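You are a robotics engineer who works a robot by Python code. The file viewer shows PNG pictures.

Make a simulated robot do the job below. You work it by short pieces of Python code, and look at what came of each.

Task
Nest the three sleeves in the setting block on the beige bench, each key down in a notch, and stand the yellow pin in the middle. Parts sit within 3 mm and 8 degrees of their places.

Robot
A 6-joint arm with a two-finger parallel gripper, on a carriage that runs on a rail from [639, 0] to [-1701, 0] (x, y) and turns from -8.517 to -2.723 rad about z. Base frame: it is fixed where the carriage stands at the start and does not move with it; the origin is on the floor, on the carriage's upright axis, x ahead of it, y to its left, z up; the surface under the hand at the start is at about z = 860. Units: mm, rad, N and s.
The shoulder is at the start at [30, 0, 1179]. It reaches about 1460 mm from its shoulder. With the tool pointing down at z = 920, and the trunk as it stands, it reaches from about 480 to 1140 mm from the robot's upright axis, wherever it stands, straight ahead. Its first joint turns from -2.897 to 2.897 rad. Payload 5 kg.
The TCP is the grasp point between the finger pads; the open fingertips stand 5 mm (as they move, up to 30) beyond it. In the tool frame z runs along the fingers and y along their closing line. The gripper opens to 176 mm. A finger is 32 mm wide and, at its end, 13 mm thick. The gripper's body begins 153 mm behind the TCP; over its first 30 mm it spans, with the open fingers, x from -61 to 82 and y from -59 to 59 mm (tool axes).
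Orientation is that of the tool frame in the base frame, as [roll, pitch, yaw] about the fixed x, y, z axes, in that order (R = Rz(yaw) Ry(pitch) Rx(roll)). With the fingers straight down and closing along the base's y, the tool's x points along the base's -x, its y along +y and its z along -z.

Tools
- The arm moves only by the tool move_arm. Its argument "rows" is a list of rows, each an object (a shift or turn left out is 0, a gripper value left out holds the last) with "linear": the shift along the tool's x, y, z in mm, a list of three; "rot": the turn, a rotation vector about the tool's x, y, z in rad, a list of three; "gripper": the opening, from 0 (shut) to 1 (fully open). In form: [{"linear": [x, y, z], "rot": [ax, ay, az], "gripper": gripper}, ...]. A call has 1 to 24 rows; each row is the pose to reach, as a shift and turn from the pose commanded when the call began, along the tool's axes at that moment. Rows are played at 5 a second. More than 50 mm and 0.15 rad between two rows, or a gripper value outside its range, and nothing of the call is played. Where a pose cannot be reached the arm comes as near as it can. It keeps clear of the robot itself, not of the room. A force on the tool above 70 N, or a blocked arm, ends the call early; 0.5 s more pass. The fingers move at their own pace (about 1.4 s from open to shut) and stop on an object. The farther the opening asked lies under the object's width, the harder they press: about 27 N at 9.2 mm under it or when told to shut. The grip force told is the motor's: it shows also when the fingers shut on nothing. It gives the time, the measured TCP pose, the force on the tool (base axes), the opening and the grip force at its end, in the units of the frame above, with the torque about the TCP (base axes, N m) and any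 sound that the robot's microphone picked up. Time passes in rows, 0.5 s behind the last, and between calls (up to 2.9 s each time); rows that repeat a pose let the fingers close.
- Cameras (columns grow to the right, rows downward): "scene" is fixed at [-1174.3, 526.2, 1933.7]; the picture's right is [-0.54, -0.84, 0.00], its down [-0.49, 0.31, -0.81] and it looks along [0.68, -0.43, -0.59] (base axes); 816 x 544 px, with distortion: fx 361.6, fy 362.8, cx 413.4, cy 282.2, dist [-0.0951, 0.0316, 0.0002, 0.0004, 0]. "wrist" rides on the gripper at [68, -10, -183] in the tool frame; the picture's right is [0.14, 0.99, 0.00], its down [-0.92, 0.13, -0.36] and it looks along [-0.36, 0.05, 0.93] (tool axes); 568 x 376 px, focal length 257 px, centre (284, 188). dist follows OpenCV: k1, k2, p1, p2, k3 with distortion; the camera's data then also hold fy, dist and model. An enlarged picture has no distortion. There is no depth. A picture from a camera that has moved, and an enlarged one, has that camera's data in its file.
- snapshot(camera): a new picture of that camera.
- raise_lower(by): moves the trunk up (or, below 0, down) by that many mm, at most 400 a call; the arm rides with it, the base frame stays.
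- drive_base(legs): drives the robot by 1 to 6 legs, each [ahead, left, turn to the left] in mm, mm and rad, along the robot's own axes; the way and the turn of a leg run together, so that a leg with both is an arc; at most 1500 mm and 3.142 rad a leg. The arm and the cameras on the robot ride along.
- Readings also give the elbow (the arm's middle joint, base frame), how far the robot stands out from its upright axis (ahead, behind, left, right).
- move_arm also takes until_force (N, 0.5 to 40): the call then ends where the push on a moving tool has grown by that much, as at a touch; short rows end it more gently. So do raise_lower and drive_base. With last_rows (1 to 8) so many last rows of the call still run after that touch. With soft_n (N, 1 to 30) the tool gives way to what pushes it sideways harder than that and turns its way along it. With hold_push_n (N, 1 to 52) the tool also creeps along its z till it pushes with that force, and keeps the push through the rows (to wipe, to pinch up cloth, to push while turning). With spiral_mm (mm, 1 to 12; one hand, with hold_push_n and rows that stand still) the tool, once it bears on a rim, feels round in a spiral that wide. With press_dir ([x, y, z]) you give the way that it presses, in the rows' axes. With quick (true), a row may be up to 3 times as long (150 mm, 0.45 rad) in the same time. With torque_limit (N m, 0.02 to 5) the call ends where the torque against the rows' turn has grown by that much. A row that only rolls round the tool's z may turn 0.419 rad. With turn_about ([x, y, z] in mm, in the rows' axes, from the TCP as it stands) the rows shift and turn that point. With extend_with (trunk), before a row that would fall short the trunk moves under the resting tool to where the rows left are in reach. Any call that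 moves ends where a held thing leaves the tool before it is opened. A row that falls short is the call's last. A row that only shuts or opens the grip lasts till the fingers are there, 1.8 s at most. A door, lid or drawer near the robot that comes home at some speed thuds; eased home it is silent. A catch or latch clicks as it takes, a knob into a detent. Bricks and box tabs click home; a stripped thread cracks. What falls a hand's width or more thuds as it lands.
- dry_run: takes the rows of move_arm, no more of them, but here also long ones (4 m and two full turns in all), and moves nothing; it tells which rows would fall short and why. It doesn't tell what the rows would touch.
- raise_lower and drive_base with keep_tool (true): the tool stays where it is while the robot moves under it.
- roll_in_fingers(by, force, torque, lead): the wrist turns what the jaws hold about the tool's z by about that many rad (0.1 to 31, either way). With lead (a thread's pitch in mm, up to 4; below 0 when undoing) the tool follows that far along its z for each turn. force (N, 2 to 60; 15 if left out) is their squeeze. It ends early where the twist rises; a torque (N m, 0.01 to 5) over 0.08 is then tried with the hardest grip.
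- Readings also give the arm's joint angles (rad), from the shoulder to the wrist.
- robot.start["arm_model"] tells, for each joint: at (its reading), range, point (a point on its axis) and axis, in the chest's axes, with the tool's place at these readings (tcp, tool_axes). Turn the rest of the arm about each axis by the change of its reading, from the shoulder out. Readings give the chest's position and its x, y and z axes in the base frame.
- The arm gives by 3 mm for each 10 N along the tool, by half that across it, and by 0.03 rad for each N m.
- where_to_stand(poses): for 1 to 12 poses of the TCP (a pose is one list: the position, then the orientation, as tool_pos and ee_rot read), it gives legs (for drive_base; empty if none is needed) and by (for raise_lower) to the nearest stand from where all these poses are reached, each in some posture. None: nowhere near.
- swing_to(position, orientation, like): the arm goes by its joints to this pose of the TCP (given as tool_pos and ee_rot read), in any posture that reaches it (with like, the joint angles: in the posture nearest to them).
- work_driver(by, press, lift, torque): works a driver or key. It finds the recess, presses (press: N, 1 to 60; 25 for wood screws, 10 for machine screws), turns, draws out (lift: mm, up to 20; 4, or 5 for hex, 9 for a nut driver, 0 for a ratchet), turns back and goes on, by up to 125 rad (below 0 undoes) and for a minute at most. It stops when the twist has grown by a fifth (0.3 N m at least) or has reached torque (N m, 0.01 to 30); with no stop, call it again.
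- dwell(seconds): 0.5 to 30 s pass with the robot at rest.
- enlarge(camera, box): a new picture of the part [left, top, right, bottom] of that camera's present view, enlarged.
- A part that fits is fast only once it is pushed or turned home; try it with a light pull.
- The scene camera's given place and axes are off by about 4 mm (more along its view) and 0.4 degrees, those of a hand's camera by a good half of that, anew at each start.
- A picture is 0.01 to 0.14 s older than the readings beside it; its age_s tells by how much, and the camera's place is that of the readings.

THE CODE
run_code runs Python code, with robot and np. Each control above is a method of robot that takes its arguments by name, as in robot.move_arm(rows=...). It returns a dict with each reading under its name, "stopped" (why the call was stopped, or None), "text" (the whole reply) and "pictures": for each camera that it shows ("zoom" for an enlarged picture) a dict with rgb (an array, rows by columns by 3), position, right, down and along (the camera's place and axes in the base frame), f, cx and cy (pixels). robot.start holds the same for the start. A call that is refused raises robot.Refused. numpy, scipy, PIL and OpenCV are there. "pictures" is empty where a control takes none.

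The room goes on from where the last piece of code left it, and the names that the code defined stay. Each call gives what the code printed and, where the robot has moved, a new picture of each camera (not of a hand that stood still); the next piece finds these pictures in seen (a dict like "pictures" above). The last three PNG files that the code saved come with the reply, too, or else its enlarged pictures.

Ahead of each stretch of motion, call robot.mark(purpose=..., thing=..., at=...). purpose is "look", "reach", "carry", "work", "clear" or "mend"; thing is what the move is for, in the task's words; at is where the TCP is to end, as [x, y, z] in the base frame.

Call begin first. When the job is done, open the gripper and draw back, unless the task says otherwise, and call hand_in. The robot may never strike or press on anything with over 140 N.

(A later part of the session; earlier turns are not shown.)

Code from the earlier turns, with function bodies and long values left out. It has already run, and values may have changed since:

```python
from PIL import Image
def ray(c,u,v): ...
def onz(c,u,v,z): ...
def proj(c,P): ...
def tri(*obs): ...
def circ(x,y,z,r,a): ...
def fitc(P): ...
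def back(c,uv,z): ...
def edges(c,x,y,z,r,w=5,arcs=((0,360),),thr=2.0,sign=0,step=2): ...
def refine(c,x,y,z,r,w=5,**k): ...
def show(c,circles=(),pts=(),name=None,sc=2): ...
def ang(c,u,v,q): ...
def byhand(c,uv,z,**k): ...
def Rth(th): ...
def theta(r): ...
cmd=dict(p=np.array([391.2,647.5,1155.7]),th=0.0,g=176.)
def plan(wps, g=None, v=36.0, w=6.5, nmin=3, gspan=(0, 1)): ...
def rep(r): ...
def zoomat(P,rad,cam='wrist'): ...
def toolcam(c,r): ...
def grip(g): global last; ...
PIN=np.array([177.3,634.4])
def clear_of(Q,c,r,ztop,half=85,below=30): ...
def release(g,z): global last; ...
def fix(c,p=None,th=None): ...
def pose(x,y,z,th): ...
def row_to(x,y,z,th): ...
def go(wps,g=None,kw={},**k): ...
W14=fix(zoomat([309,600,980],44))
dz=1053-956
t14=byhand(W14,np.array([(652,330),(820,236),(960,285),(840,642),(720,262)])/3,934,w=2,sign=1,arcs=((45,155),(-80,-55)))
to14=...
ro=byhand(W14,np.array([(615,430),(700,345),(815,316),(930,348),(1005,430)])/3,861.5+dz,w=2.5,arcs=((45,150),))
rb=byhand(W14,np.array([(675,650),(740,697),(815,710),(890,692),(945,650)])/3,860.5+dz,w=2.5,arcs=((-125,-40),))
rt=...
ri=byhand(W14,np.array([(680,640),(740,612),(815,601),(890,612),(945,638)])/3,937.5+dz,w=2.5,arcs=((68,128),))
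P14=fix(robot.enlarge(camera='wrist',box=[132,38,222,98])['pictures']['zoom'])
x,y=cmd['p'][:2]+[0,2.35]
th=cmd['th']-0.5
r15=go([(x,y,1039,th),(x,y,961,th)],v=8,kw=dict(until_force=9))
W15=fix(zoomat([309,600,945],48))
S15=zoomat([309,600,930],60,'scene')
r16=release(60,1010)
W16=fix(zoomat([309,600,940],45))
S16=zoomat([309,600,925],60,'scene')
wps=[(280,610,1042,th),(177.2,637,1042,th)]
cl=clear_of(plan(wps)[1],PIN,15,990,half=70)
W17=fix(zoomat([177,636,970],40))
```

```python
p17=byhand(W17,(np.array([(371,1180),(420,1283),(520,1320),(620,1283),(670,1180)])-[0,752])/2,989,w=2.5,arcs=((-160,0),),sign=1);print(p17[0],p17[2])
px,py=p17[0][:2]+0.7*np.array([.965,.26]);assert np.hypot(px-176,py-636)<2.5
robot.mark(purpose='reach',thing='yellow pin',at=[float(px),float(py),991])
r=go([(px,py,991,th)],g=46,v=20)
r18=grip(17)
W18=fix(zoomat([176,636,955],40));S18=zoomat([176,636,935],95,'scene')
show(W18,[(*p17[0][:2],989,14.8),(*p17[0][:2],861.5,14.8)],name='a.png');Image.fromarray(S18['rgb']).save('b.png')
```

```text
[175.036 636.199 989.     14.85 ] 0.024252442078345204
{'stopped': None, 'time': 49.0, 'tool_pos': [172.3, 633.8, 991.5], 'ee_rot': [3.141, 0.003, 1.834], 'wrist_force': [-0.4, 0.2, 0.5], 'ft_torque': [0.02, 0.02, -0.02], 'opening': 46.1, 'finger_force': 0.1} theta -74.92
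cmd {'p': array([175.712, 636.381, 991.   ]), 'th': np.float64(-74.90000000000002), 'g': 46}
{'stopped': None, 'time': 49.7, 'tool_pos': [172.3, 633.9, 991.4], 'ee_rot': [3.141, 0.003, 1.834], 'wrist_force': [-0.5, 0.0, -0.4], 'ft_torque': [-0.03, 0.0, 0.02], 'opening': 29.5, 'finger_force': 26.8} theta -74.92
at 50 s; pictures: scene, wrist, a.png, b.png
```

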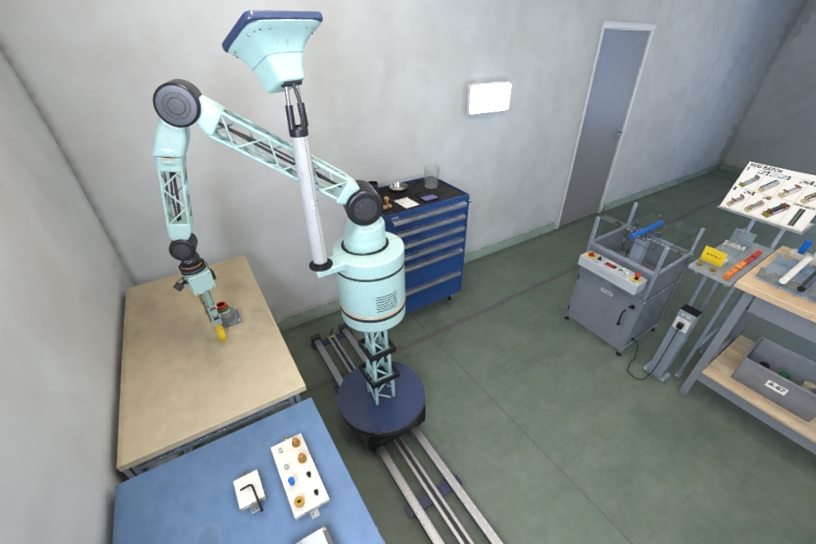

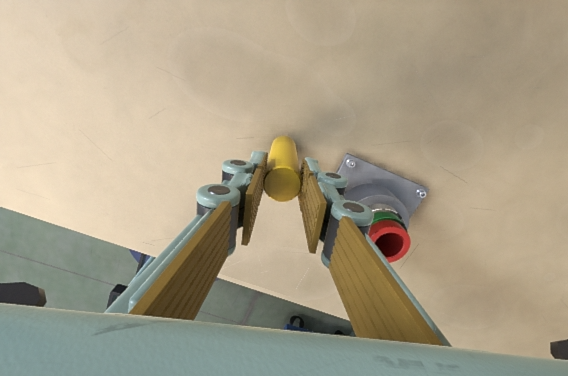

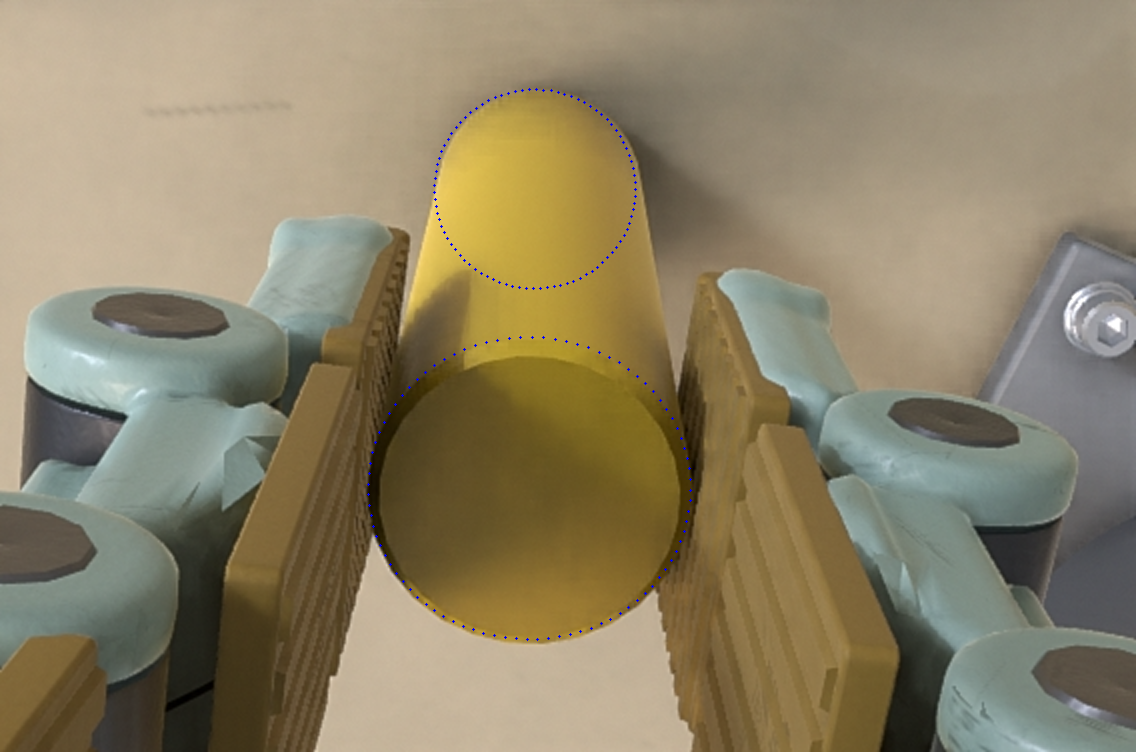

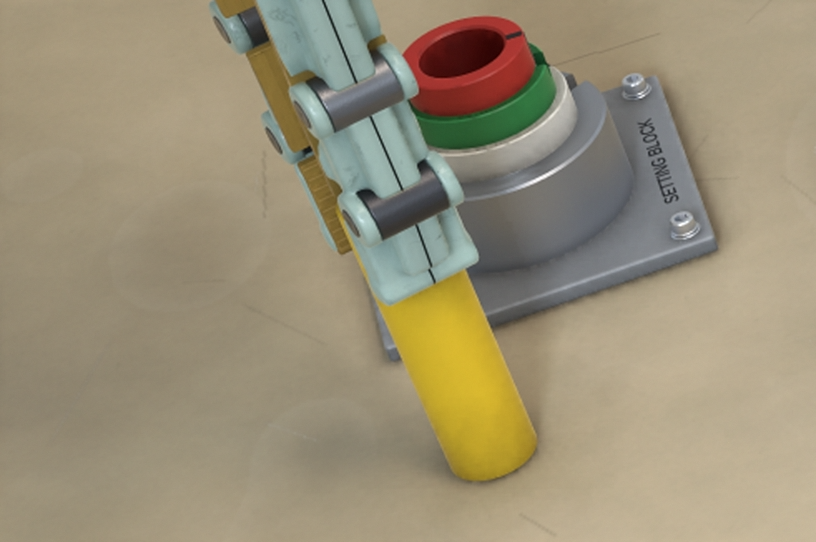

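```python
robot.mark(purpose='carry',thing='yellow pin',at=[309.7,601.4,1000])
wps=[(px+3,py-1,1055,th),(228,623,1102,th),(309.7,601.4,1098,th)]
print(plan(wps)[1])
r19=go(wps)
W19=fix(zoomat([309,601,985],42));S19=zoomat([309,600,965],60,'scene')
dz=1098-991
t19=refine(W19,309,601.2,947.5,15.2,w=5,sign=1,arcs=((50,160),));print('red bore',t19[0],t19[2])
f19=refine(W19,309,601.2,861.5+dz,14.85,w=5,arcs=((35,175),));print('pin foot',f19[0],f19[2])
show(W19,[t19[0],f19[0]],name='a.png',sc=3);Image.fromarray(S19['rgb']).save('b.png')
```

```text
[[ 175.8    636.351 1002.749  -74.9  ]
 [ 176.472  636.123 1024.821  -74.9  ]
 [ 178.555  635.432 1053.513  -74.9  ]
 [ 192.748  631.822 1081.038  -74.9  ]
 [ 220.443  624.92  1100.71   -74.9  ]
 [ 247.155  618.037 1101.926  -74.9  ]
 [ 276.817  610.205 1100.99   -74.9  ]
 [ 298.398  604.437 1099.299  -74.9  ]
 [ 309.7    601.4   1098.     -74.9  ]]
{'stopped': None, 'time': 52.0, 'tool_pos': [308.2, 600.5, 1098.2], 'ee_rot': [3.141, 0.002, 1.834], 'wrist_force': [-0.4, 0.1, -2.0], 'ft_torque': [0.0, -0.03, -0.04], 'opening': 29.5, 'finger_force': 26.4} theta -74.92
cmd {'p': array([ 309.7,  601.4, 1098. ]), 'th': np.float64(-74.90000000000002), 'g': 17}
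red bore [308.432 602.269 947.5    15.095] 0.011958165043209235
pin foot [309.704 601.34  968.5    14.964] 0.025033721796093644
at 52 s; pictures: scene, wrist, a.png, b.png
```

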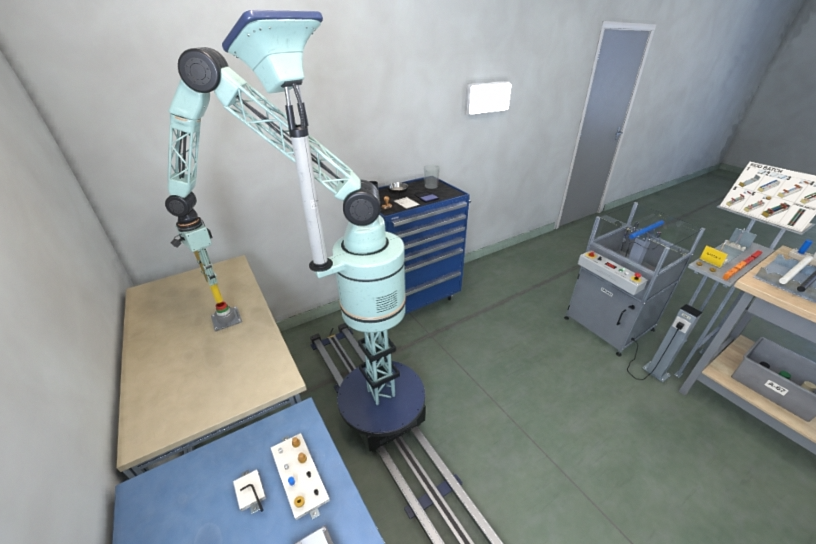

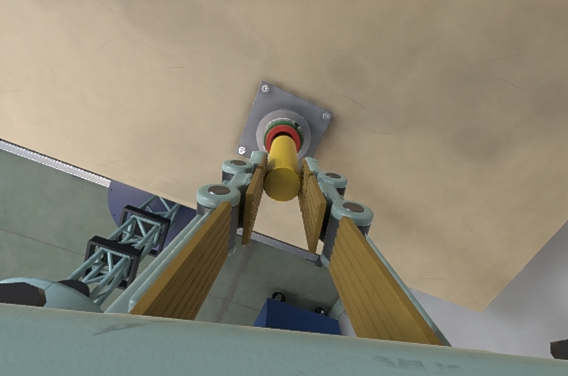

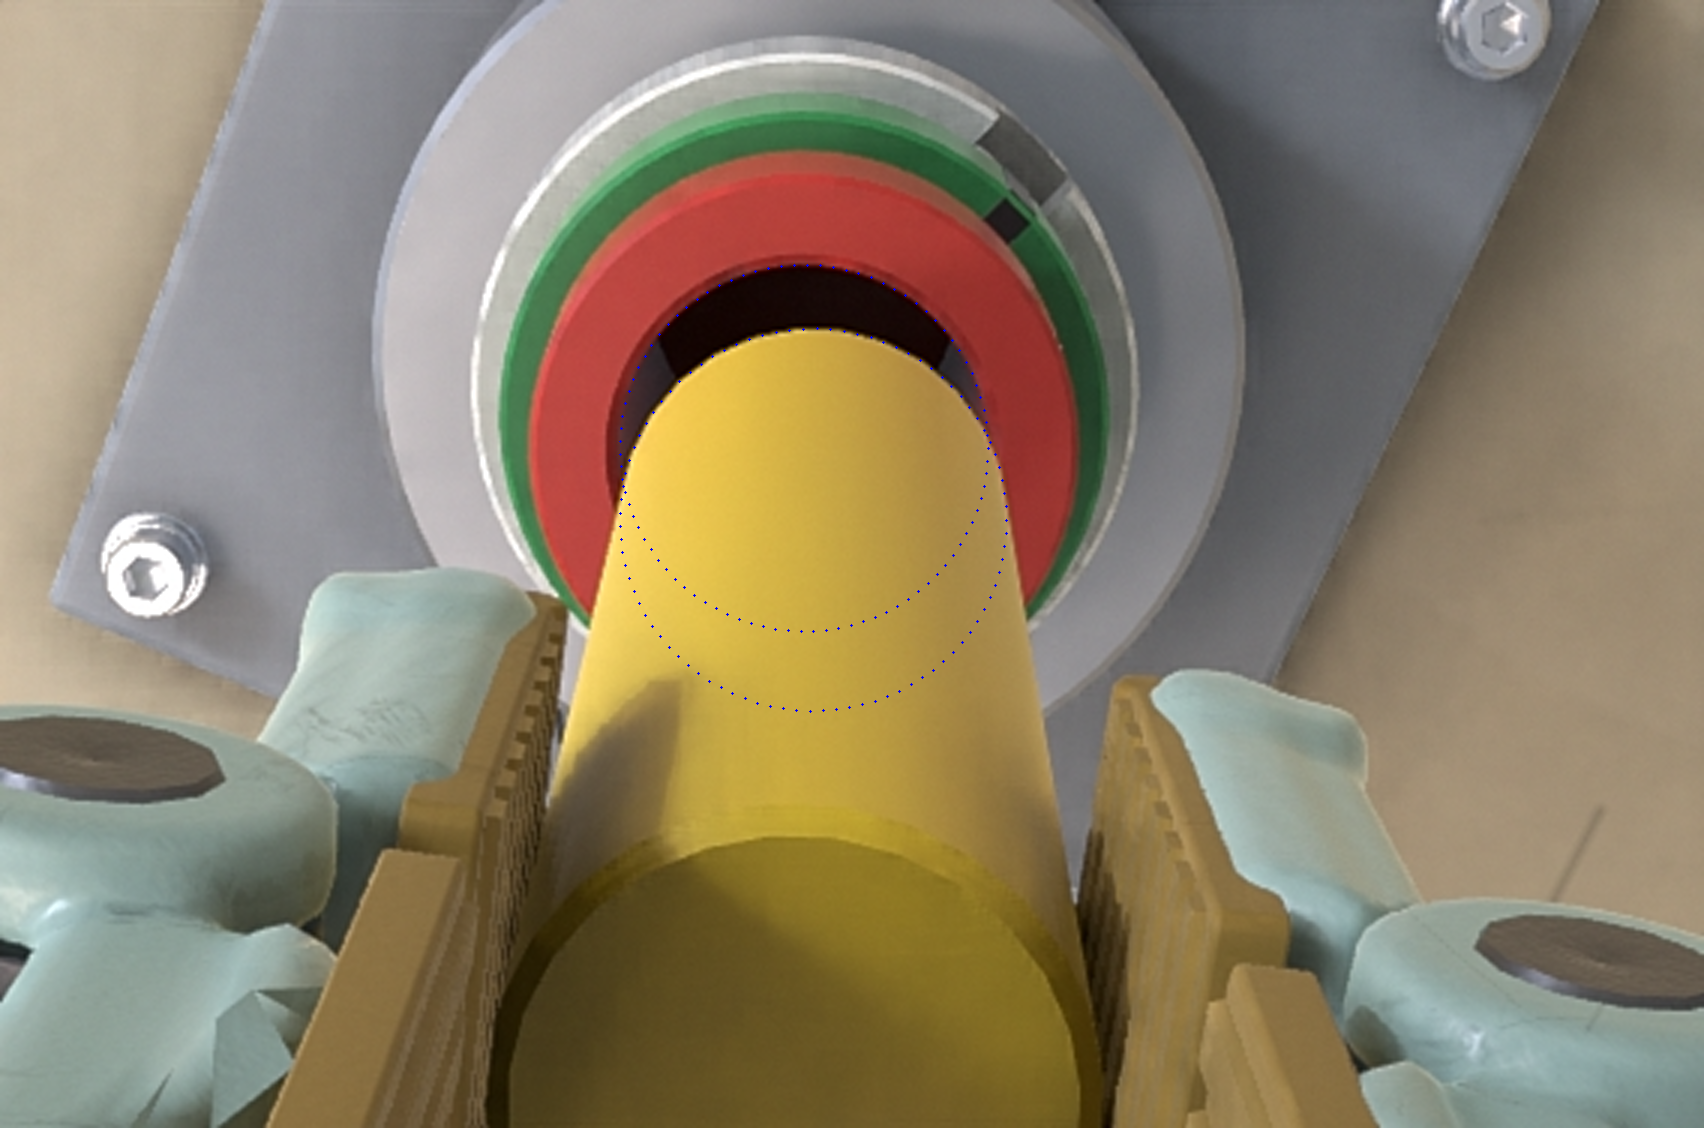

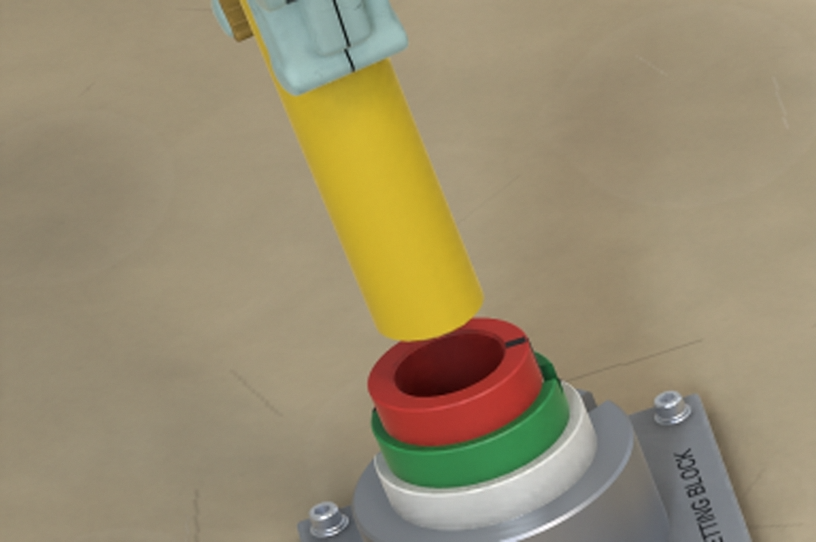

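```python
x,y=cmd['p'][:2]+[-1.15,0.75]
robot.mark(purpose='carry',thing='yellow pin',at=[float(x),float(y),999])
r20=go([(x,y,1086,th),(x,y,993,th)],v=8,kw=dict(until_force=8))
if r20['stopped']: cmd['p']=np.array([x,y,r20['tool_pos'][2]]);cmd['th']=th
W20=fix(zoomat([309,600,960],48));S20=zoomat([309,600,940],75,'scene')
show(W20,name='a.png');Image.fromarray(S20['rgb']).save('b.png')
```

```text
time: 56.9
tool_pos: [306.9, 600.7, 999.0]
ee_rot: [3.138, 0.003, 1.834]
wrist_force: [-0.4, 0.1, -0.4]
ft_torque: [0.03, -0.04, 0.0]
opening: 29.5
finger_force: 27.2
joint angles: [-1.141, 0.838, 0.0, 2.08, -0.024, 0.223, 2.471]
elbow: [240.6, 468.5, 1779.5]
joints allow a turn about the tool's z of: [0.524, -5.411]
trunk travel left (down, up): [-346.0, 4.0]
robot x, y, heading: [1.9, -2.8, -0.002]
stands out: [869.0, 1931.0, 687.0, 247.0]
chest position: [-0.0, 0.8, 1379.0]
chest axes: [[1.0, 0.0, 0.0], [0.0, 1.0, 0.0], [0.0, 0.0, 1.0]]
stopped in row 16: the force on the tool changed by as much as was asked; the commanded pose now lies on the row's line, as far along as the tool got
{'stopped': "stopped in row 16: the force on the tool changed by as much as was asked; the commanded pose now lies on the row's line, as far along as the tool got", 'time': 56.9, 'tool_pos': [306.9, 600.7, 999.0], 'ee_rot': [3.138, 0.003, 1.834], 'wrist_force': [-0.4, 0.1, -0.4], 'ft_torque': [0.03, -0.04, 0.0], 'opening': 29.5, 'finger_force': 27.2} theta -74.92
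cmd {'p': array([306.9, 600.7, 999. ]), 'th': np.float64(-74.91954037300701), 'g': 17}
at 57 s; pictures: scene, wrist, a.png, b.png
```

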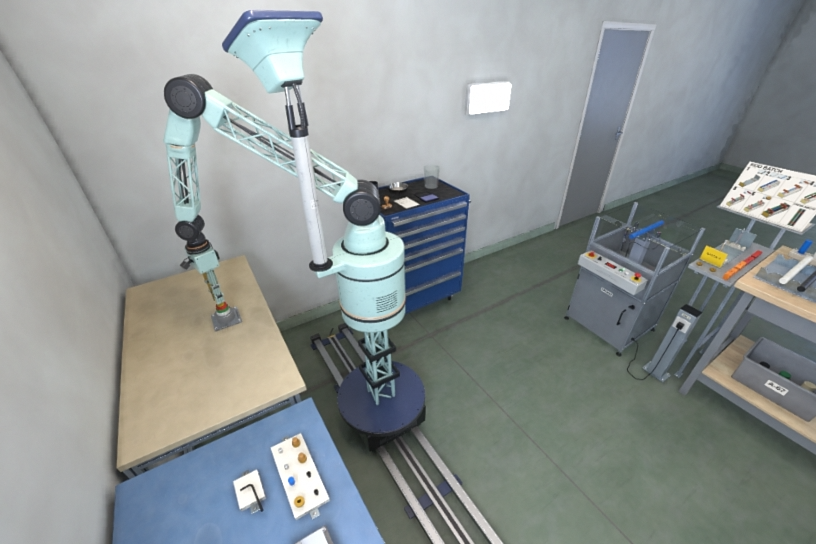

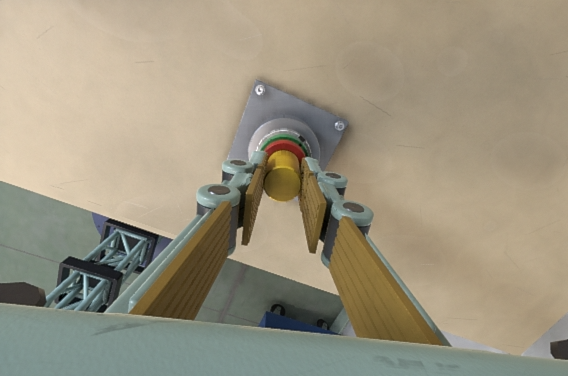

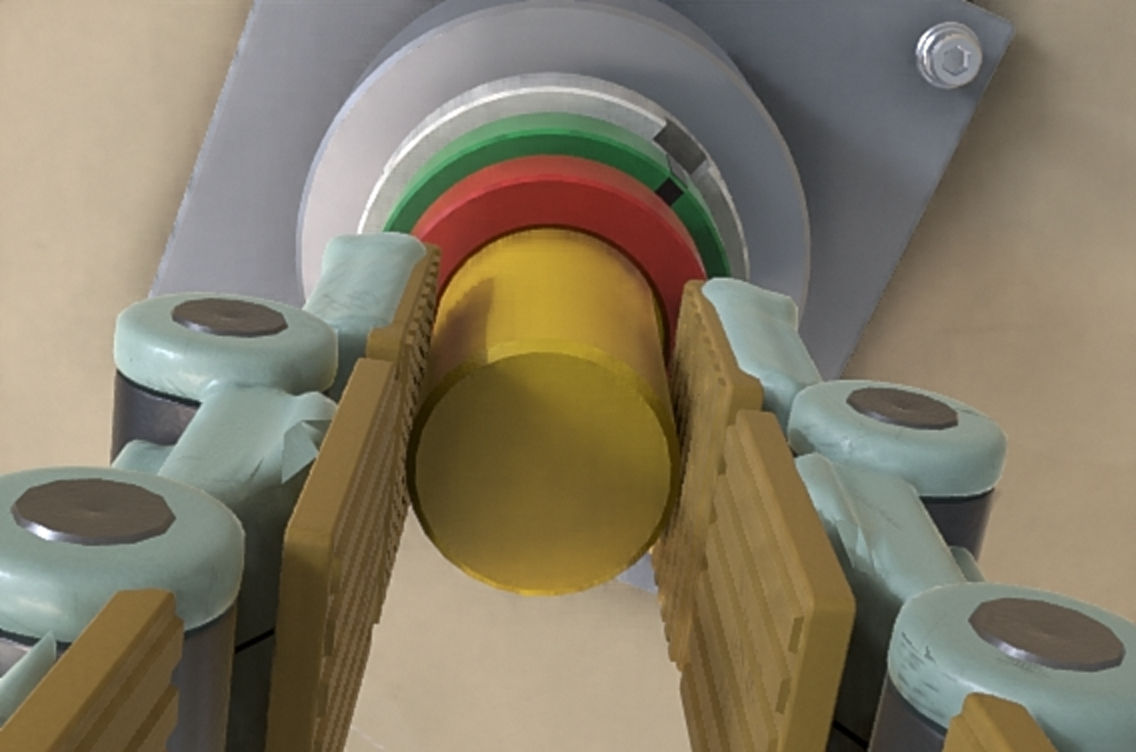

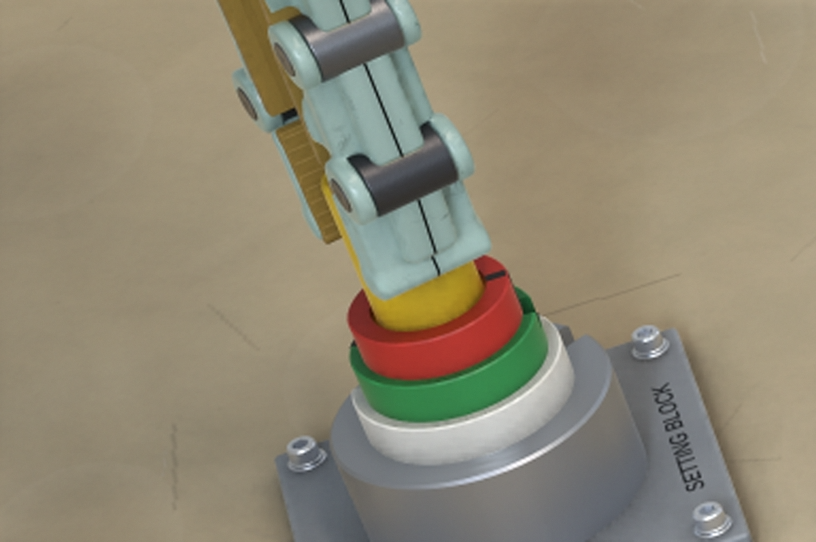

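```python
rows,Q=plan([(x,y,1140,th)],100)
rows=[dict(gripper=55/176)]+rows
t=robot.dry_run(rows=rows)['text'];assert t.startswith('every row'),t
robot.mark(purpose='clear',thing='yellow pin',at=[float(x),float(y),1140])
r21=robot.move_arm(rows=rows);print(r21['text']);cmd['p']=Q[-1,:3].copy()
W21=fix(zoomat([309,601,945],55));S21=zoomat([309,600,935],80,'scene')
show(W21,[(308.7,602,998,13.8),(308.7,602,948,22.4),(308.7,602,934,25.9),(308.7,602,920,29.3),(308.7,602,906,39.8)],name='a.png');show(S21,name='b.png');
```

```text
time: 59.2
tool_pos: [306.6, 600.6, 1140.4]
ee_rot: [3.141, -0.003, 1.834]
wrist_force: [0.7, 0.9, -0.2]
ft_torque: [0.01, 0.01, -0.01]
opening: 100.3
finger_force: 0.0
joint angles: [-1.14, 0.627, 0.0, 2.072, 0.005, 0.44, 2.44]
elbow: [206.3, 381.4, 1880.9]
joints allow a turn about the tool's z of: [0.524, -5.411]
trunk travel left (down, up): [-346.0, 4.0]
robot x, y, heading: [1.9, -2.8, -0.002]
stands out: [869.0, 1931.0, 686.0, 247.0]
chest position: [0.2, 0.9, 1379.0]
chest axes: [[1.0, 0.0, -0.0001], [0.0, 1.0, -0.0001], [0.0001, 0.0001, 1.0]]
at 59 s; pictures: scene, wrist, a.png, b.png
```

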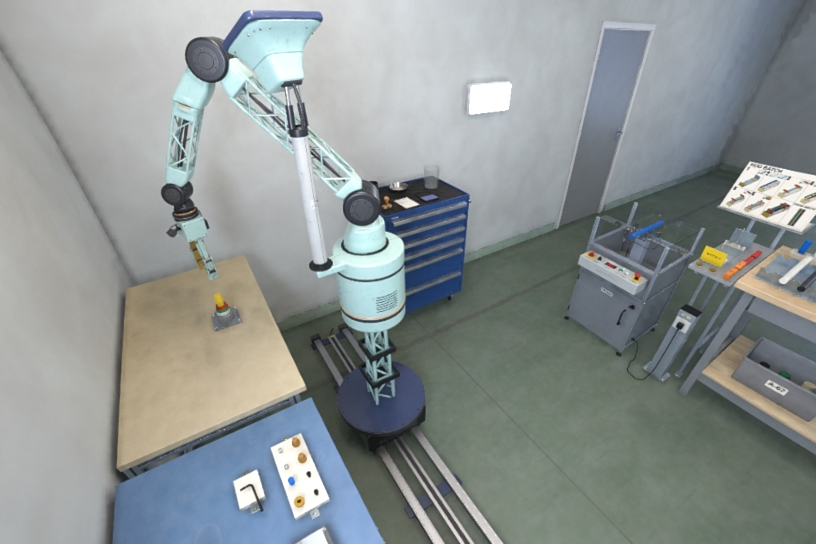

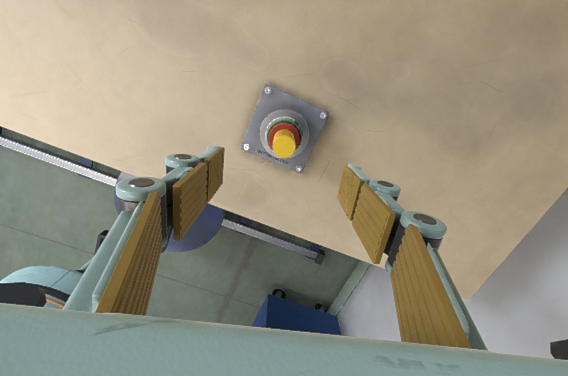

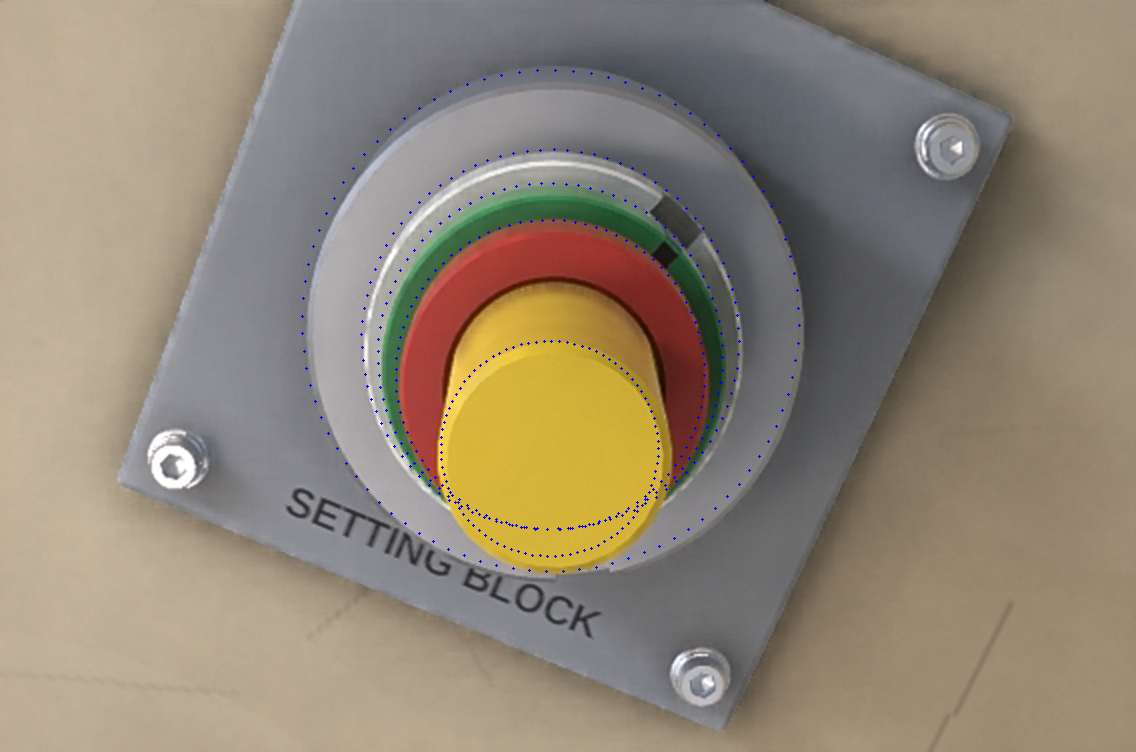

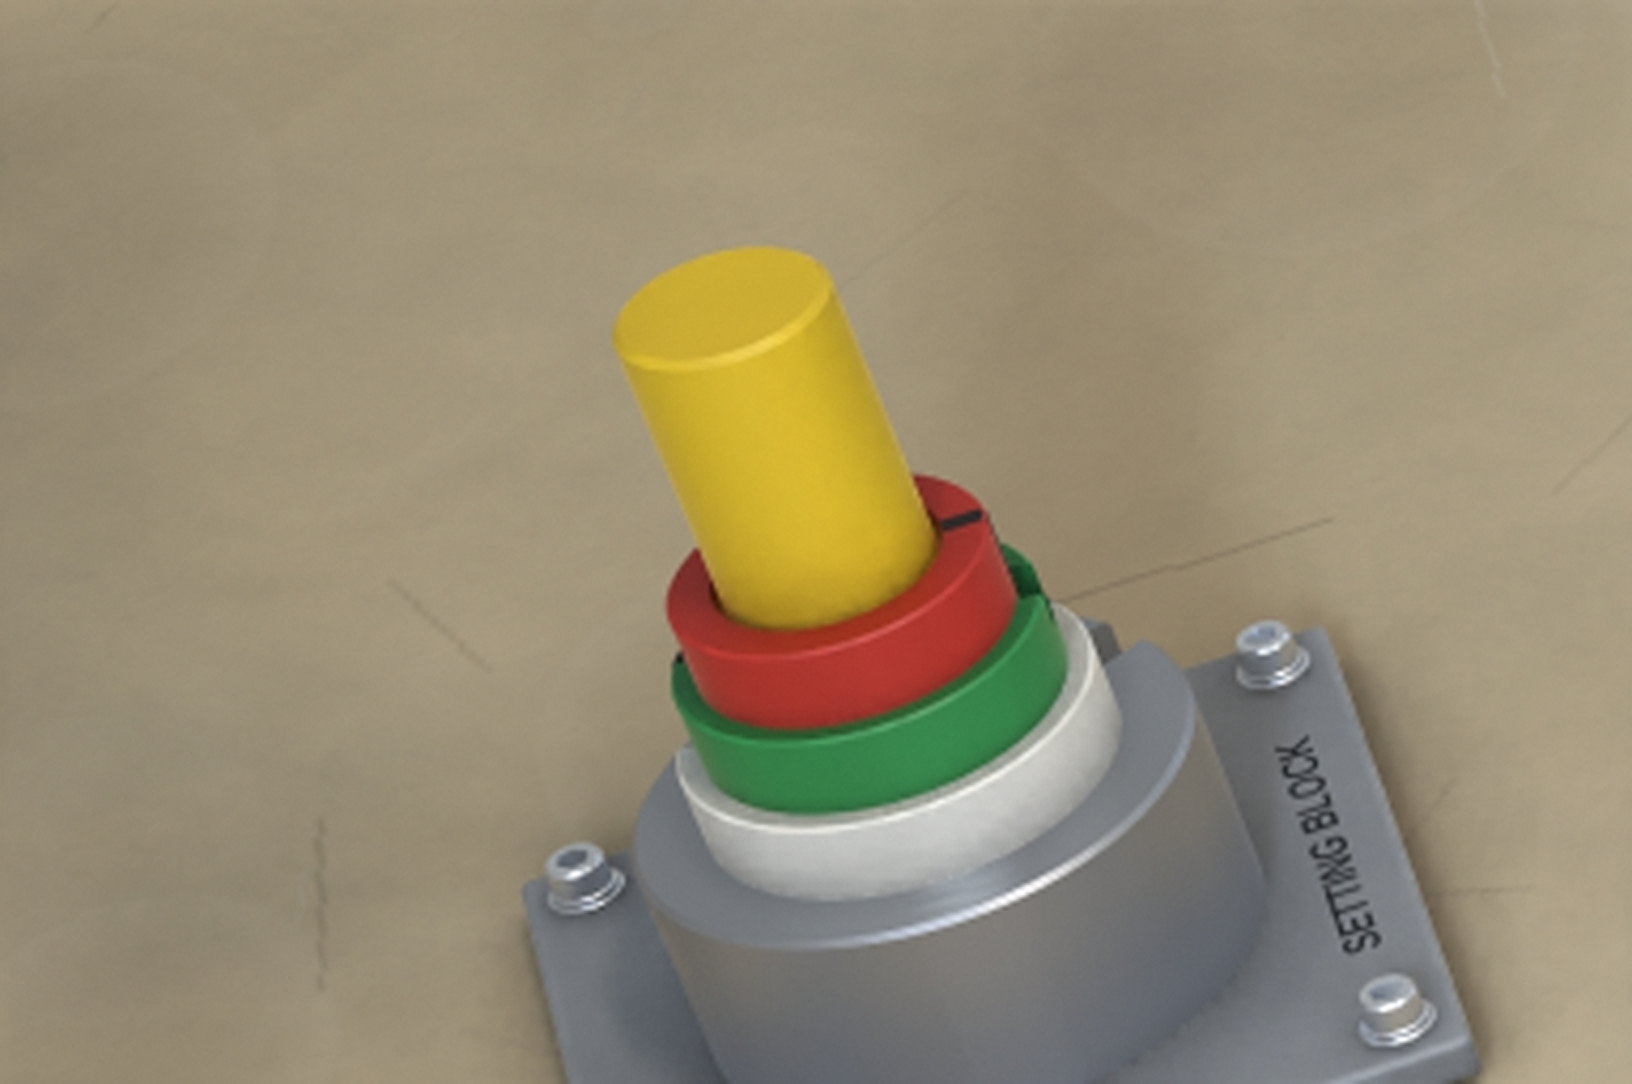

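Request:
hand_in()

```text
Handed in.
```

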